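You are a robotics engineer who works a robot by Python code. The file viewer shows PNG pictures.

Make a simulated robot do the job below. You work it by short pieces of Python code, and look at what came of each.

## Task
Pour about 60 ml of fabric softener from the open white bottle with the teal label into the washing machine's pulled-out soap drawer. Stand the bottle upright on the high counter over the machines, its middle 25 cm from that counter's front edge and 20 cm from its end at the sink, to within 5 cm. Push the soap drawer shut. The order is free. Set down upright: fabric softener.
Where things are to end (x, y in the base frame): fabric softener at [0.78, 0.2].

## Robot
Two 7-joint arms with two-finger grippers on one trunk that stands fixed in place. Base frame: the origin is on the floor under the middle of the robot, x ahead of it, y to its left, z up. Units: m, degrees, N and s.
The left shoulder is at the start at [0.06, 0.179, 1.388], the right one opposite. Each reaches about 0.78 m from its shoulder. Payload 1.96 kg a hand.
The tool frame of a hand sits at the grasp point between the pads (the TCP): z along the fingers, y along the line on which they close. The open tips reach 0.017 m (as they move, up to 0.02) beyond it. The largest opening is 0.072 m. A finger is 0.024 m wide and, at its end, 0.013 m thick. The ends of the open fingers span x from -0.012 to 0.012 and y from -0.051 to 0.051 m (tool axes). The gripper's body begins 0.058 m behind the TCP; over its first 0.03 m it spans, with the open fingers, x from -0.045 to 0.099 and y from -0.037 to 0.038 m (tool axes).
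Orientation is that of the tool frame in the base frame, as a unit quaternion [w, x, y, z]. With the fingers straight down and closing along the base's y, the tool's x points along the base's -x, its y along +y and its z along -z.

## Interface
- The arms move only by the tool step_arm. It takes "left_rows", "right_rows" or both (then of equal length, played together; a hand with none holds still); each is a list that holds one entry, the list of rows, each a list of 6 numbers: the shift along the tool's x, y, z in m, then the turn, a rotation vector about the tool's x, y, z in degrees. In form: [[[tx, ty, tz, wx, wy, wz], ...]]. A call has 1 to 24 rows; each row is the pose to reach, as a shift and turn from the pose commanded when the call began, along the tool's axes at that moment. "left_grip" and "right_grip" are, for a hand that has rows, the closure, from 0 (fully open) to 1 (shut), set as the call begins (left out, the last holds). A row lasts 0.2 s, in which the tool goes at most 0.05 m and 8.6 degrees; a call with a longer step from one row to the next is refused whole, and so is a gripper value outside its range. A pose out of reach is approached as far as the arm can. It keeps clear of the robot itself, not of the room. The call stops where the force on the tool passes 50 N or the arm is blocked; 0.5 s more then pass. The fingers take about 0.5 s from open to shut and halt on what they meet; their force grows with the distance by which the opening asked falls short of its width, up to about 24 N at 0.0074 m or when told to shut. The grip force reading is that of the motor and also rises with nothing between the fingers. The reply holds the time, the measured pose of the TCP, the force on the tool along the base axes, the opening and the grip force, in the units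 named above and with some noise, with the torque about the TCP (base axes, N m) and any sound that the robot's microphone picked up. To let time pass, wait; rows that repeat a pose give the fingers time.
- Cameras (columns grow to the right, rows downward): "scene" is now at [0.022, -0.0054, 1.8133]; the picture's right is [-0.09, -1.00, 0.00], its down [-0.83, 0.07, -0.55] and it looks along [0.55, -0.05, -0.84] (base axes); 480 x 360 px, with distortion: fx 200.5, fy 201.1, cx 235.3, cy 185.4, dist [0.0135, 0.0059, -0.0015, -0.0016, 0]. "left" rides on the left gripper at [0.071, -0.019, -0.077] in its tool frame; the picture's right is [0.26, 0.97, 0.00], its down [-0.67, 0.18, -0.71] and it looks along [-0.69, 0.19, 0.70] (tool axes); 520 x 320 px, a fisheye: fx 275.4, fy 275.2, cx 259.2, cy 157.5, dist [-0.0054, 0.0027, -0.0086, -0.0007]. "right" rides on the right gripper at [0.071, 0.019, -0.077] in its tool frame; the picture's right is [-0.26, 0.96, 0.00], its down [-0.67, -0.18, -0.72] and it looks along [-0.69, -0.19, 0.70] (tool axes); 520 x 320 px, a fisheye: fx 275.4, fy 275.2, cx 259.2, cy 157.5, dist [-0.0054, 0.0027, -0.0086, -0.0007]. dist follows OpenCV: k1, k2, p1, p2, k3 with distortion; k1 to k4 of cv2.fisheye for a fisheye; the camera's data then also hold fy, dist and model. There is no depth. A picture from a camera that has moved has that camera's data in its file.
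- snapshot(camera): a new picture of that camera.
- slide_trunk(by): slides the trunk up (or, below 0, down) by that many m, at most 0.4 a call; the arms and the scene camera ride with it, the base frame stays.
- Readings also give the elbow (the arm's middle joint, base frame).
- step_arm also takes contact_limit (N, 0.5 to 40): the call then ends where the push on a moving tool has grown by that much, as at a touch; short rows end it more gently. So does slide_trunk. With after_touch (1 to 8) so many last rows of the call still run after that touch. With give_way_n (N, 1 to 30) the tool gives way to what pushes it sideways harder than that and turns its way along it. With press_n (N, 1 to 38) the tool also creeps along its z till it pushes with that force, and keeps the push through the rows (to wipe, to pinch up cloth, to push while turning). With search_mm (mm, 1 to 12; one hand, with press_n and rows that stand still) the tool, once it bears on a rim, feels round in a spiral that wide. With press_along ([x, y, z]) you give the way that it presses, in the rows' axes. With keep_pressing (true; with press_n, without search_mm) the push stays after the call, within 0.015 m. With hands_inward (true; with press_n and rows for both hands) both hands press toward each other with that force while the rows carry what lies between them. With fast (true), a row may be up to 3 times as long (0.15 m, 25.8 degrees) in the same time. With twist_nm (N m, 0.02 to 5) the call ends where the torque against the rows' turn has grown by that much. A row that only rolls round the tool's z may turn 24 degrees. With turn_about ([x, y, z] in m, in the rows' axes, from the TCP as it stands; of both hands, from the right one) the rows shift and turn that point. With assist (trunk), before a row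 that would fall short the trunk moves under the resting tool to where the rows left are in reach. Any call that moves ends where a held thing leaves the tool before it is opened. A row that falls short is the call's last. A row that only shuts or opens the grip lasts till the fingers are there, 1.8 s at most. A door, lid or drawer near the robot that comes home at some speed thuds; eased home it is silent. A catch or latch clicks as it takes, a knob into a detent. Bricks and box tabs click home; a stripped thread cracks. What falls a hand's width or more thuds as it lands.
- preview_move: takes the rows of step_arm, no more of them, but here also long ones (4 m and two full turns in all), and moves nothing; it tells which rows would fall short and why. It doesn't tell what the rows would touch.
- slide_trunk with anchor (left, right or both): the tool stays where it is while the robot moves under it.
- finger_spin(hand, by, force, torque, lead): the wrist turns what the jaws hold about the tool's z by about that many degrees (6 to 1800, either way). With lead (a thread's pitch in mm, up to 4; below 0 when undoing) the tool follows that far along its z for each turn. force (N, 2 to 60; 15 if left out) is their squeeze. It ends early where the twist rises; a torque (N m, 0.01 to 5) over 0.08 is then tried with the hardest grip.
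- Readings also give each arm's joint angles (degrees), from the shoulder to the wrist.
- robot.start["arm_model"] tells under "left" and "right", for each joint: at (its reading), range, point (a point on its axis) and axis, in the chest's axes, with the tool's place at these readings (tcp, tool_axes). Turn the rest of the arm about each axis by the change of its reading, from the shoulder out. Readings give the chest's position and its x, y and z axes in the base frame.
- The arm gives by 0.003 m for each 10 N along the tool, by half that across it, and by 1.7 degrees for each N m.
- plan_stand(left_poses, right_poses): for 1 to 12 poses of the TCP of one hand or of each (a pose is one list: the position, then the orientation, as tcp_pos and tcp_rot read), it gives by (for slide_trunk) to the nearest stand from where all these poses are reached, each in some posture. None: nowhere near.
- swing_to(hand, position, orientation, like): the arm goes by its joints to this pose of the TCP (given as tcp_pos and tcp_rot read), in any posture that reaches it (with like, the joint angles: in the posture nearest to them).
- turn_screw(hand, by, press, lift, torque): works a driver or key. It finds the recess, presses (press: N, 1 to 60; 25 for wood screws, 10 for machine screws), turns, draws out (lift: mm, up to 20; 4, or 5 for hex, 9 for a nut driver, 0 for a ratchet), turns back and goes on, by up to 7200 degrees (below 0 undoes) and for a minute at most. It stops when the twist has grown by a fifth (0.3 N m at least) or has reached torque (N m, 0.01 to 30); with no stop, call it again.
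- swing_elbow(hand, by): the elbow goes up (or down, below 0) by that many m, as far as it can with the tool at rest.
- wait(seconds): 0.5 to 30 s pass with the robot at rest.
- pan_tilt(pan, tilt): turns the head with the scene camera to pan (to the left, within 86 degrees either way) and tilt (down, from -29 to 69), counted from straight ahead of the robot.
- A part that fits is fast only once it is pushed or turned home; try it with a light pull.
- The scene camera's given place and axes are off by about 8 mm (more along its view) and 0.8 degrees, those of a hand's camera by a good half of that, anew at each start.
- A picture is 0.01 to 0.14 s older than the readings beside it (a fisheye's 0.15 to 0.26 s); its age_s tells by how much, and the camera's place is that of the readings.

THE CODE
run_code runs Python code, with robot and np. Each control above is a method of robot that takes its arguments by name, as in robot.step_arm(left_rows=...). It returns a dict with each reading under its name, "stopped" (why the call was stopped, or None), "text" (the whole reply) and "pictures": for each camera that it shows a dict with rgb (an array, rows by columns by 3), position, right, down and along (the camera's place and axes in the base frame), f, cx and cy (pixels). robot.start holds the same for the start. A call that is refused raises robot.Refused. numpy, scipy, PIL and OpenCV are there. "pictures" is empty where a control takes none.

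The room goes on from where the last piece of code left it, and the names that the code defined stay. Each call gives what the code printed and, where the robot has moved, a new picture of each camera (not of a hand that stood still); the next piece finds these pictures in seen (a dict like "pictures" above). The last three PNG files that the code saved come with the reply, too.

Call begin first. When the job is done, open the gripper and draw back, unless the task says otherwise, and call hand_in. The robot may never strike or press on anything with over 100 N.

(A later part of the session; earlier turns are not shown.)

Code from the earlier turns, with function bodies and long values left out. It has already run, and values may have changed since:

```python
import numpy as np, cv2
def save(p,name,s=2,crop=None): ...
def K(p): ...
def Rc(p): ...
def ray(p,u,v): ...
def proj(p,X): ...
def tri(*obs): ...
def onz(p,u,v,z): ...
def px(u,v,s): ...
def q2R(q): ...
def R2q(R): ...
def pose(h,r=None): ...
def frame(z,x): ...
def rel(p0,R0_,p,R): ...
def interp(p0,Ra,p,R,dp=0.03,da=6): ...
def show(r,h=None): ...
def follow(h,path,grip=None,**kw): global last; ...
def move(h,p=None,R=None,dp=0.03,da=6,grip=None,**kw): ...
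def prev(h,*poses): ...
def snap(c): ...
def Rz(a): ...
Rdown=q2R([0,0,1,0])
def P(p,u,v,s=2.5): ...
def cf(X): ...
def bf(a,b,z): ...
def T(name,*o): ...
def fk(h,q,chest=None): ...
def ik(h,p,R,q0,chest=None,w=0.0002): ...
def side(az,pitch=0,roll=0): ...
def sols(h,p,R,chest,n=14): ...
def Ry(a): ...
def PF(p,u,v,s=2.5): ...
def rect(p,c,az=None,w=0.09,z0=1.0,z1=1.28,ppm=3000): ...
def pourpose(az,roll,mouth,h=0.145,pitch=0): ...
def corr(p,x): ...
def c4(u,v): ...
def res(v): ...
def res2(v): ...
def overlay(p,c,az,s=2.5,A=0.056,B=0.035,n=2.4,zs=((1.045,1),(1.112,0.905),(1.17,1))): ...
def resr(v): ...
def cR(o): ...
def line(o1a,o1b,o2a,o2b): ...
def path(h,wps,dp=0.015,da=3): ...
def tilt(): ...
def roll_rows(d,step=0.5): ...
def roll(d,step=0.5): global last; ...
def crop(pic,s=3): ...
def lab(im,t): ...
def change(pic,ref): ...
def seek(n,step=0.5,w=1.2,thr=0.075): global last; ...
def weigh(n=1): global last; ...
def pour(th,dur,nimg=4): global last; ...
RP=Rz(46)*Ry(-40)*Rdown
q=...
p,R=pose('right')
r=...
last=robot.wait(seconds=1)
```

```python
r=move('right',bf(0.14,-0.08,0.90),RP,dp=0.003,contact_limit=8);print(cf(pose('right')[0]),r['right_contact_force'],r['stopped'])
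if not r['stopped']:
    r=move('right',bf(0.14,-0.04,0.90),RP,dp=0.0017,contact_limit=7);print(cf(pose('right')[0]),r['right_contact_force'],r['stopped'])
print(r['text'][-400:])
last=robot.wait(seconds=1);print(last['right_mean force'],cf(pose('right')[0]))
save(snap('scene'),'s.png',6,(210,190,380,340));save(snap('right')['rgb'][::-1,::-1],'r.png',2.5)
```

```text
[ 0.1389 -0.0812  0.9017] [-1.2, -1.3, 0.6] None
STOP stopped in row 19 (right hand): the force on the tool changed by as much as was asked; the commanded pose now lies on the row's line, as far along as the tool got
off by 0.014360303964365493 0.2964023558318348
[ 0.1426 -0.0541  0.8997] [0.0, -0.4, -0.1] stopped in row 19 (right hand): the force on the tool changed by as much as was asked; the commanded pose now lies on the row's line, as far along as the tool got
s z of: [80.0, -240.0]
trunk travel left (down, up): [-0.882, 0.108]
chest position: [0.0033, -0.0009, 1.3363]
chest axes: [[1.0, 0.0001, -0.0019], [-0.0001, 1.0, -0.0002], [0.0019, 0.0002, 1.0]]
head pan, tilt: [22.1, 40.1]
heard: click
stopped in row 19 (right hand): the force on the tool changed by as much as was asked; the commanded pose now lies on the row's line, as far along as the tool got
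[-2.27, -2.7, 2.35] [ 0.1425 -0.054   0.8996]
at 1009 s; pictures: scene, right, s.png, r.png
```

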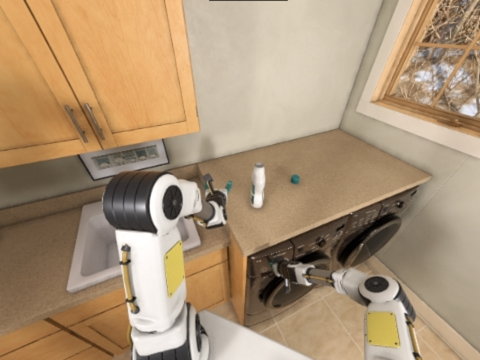

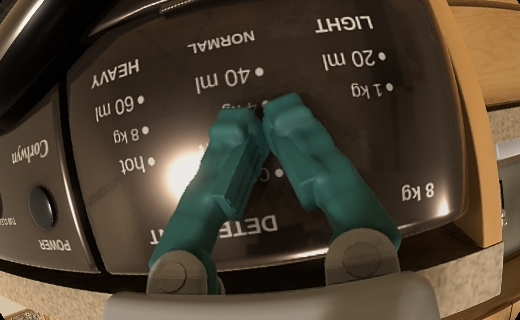

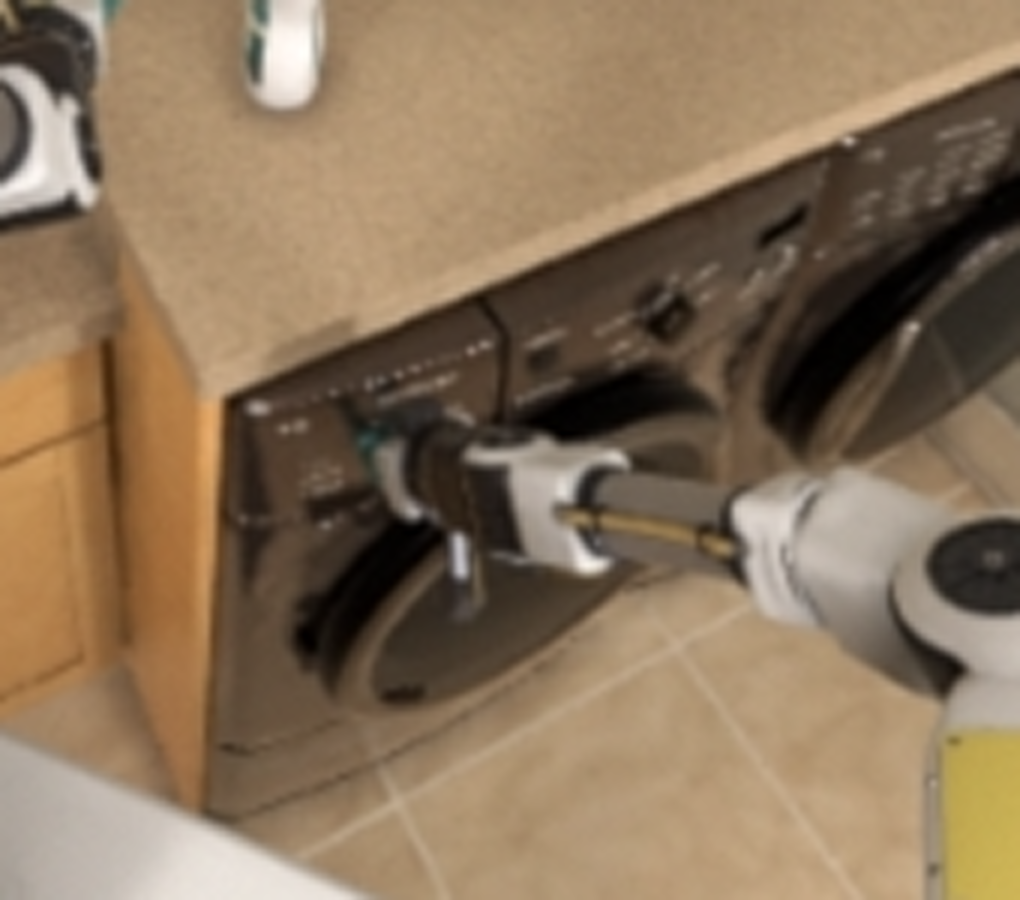

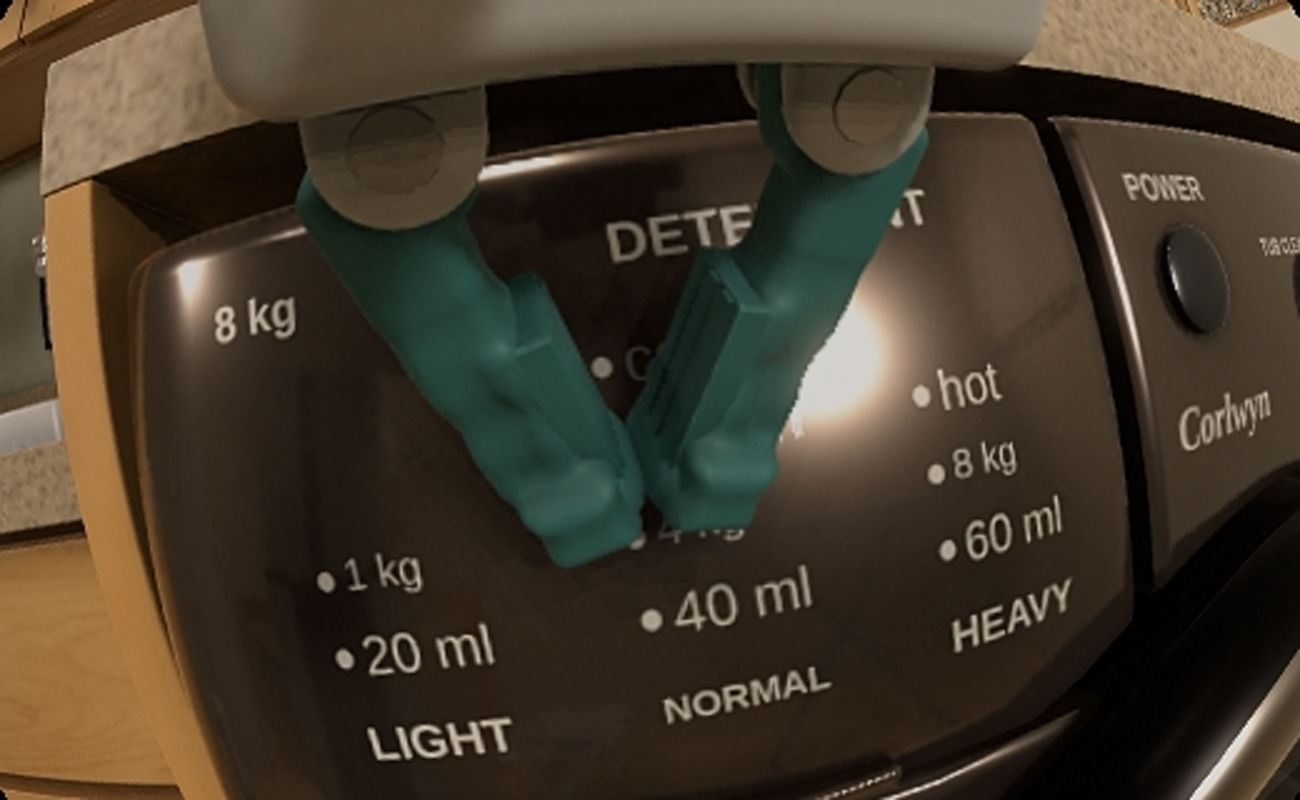

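```python
print(r['text'])
p,R=pose('right')
r=move('right',bf(0.1425,-0.048,0.90),R,dp=0.0008,contact_limit=8);print(cf(pose('right')[0]),r['right_contact_force'],r['stopped'],'heard' in r['text'])
r=move('right',bf(0.14,-0.10,0.905),RP,dp=0.006)
r=move('right',bf(0.16,-0.24,1.0),RP,dp=0.02,grip=0.0);show(r,'right')
last=robot.wait(seconds=3)
save(snap('scene'),'s.png',3);save(snap('right')['rgb'][::-1,::-1],'r.png',2.5)
```

```text
t: 1008.4
left_tcp_pos: [0.5292, 0.3001, 1.3008]
left_tcp_rot: [-0.121, 0.755, 0.147, 0.628]
left_contact_force: [-0.1, 0.8, -0.4]
left_wrist_torque: [-0.03, -0.01, 0.04]
left_finger_gap: 0.072
left_finger_force: 0.1
left_joint angles: [32.4, 17.7, 23.3, 132.6, 16.6, -50.9, 164.7]
left_elbow: [0.1618, 0.2258, 1.5831]
right_tcp_pos: [0.525, 0.032, 0.8997]
right_tcp_rot: [0.314, -0.369, 0.865, 0.132]
right_contact_force: [0.0, -0.4, -0.1]
right_wrist_torque: [-0.03, 0.04, 0.01]
right_finger_gap: 0.0002
right_finger_force: 22.0
right_joint angles: [18.2, 98.8, 44.5, 79.4, 22.3, -13.8, -99.5]
right_elbow: [0.319, -0.2368, 1.2696]
right joints allow a turn about the tool's z of: [80.0, -240.0]
trunk travel left (down, up): [-0.882, 0.108]
chest position: [0.0033, -0.0009, 1.3363]
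chest axes: [[1.0, 0.0001, -0.0019], [-0.0001, 1.0, -0.0002], [0.0019, 0.0002, 1.0]]
head pan, tilt: [22.1, 40.1]
heard: click
stopped in row 19 (right hand): the force on the tool changed by as much as was asked; the commanded pose now lies on the row's line, as far along as the tool got
STOP stopped in row 7 (right hand): the force on the tool changed by as much as was asked; the commanded pose now lies on the row's line, as far along as the tool got
off by 0.0059023056402047296 0.5825037829913159
[ 0.1423 -0.0539  0.9   ] [-1.7, -2.8, -0.7] stopped in row 7 (right hand): the force on the tool changed by as much as was asked; the commanded pose now lies on the row's line, as far along as the tool got False
right pos [0.4069, -0.1146, 0.9992] rot [0.315, -0.37, 0.864, 0.134] F [0.4, 0.3, -0.3] T [-0.03, 0.04, -0.02] gap 0.0721 0.0 
   j [59.1, 77.8, 44.0, 126.7, 8.9, -17.7, -101.3] elb [0.22, -0.3953, 1.3704]
t 1015.4 stopped None chest [0.0018, -0.001, 1.3353]
at 1018 s; pictures: scene, right, s.png, r.png
```

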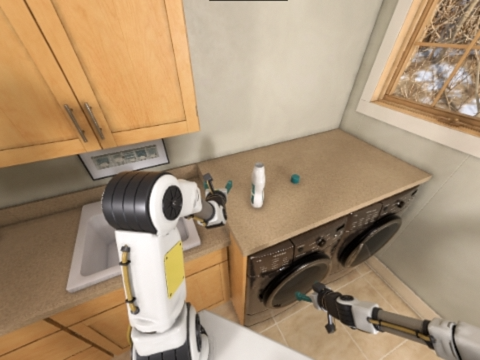

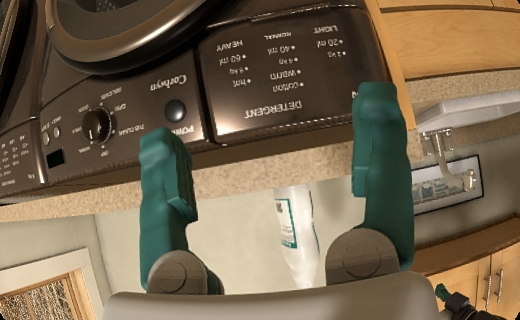

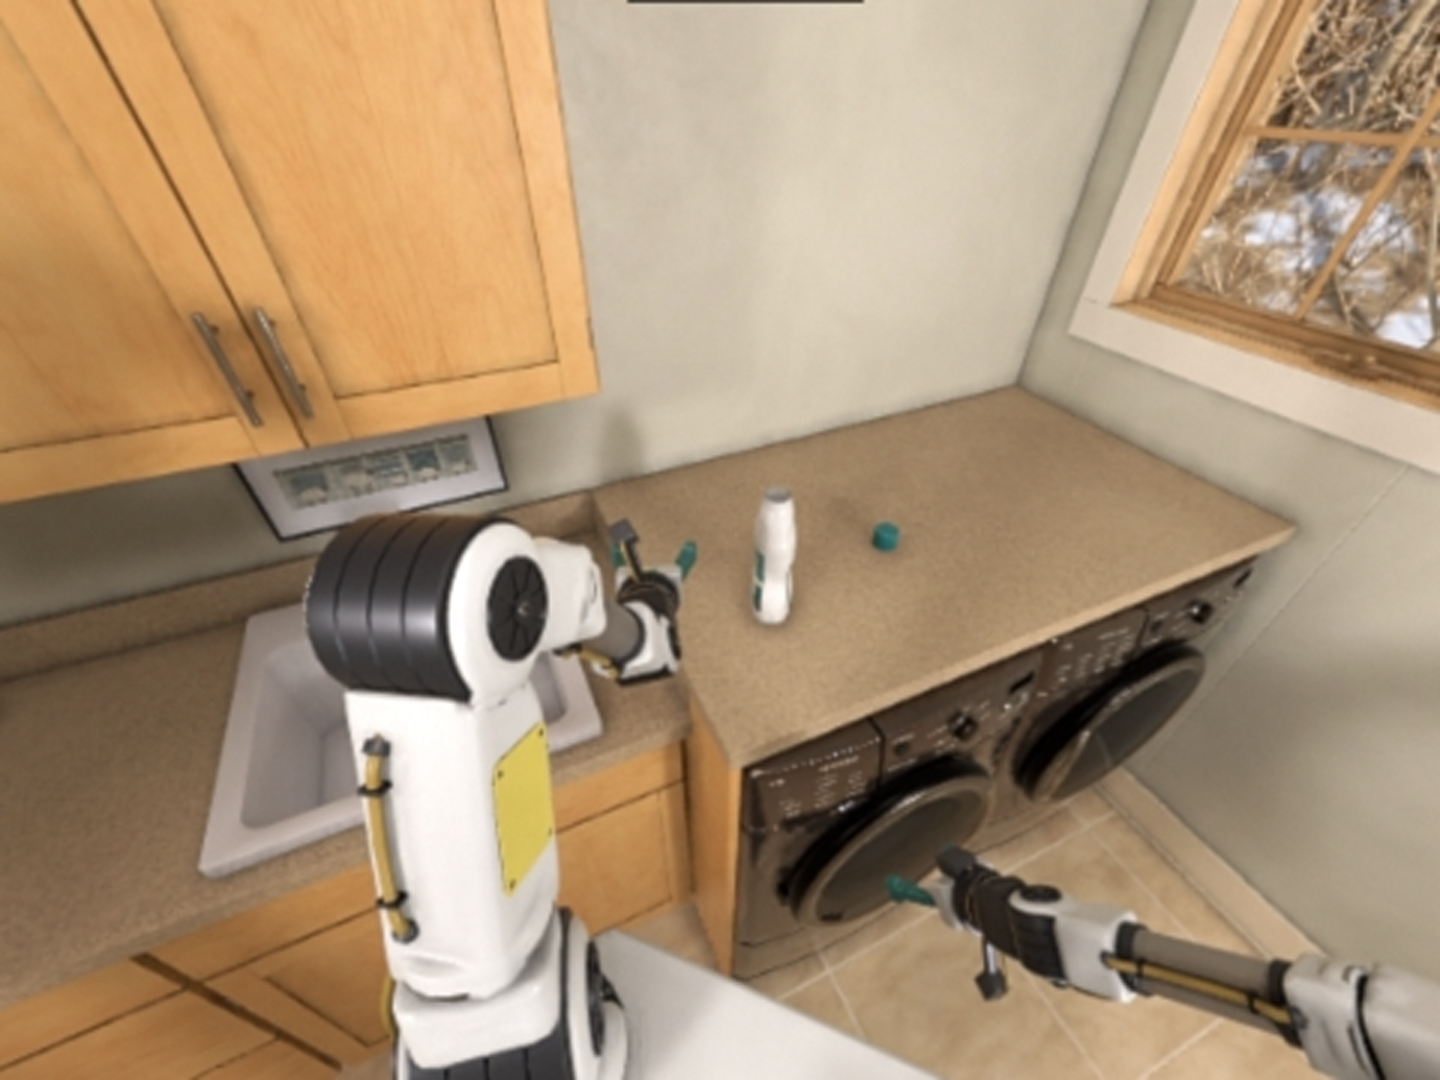

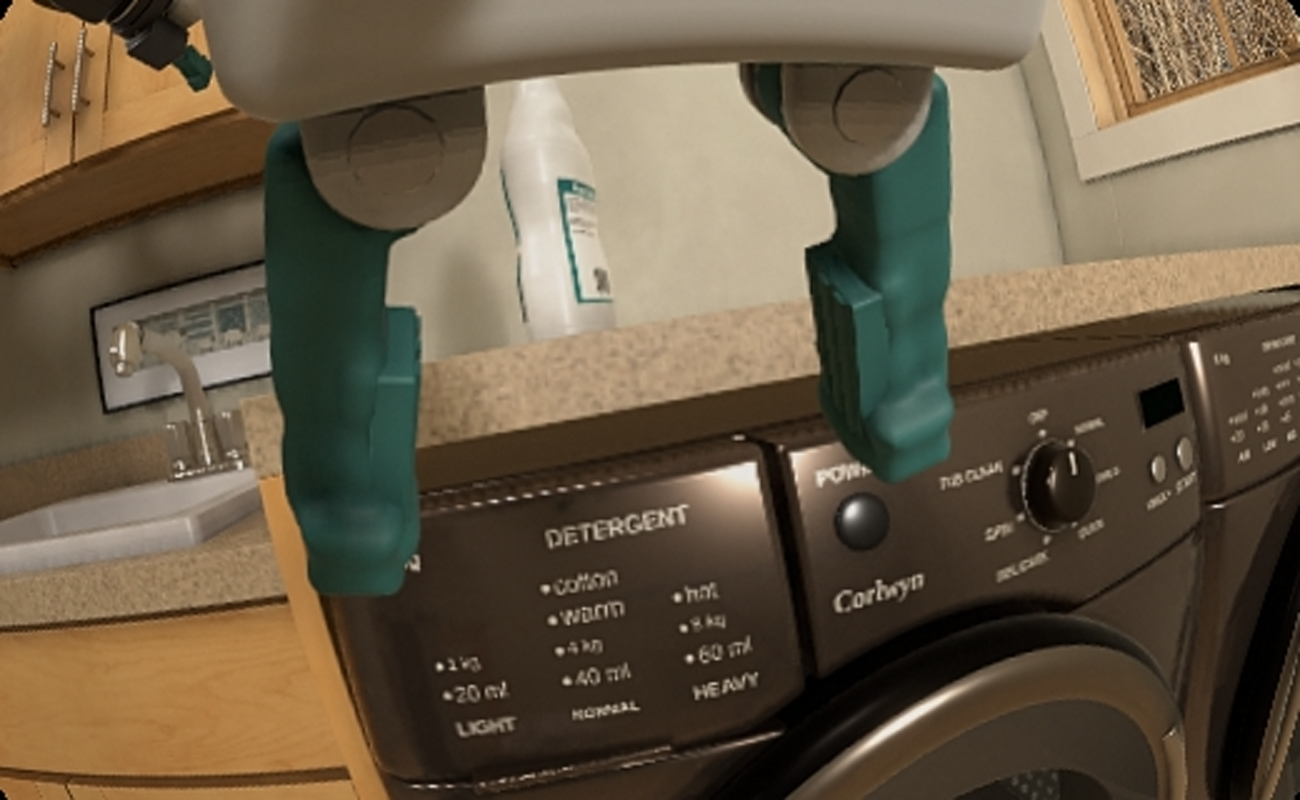

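Request:
hand_in()

```text
Handed in.
```

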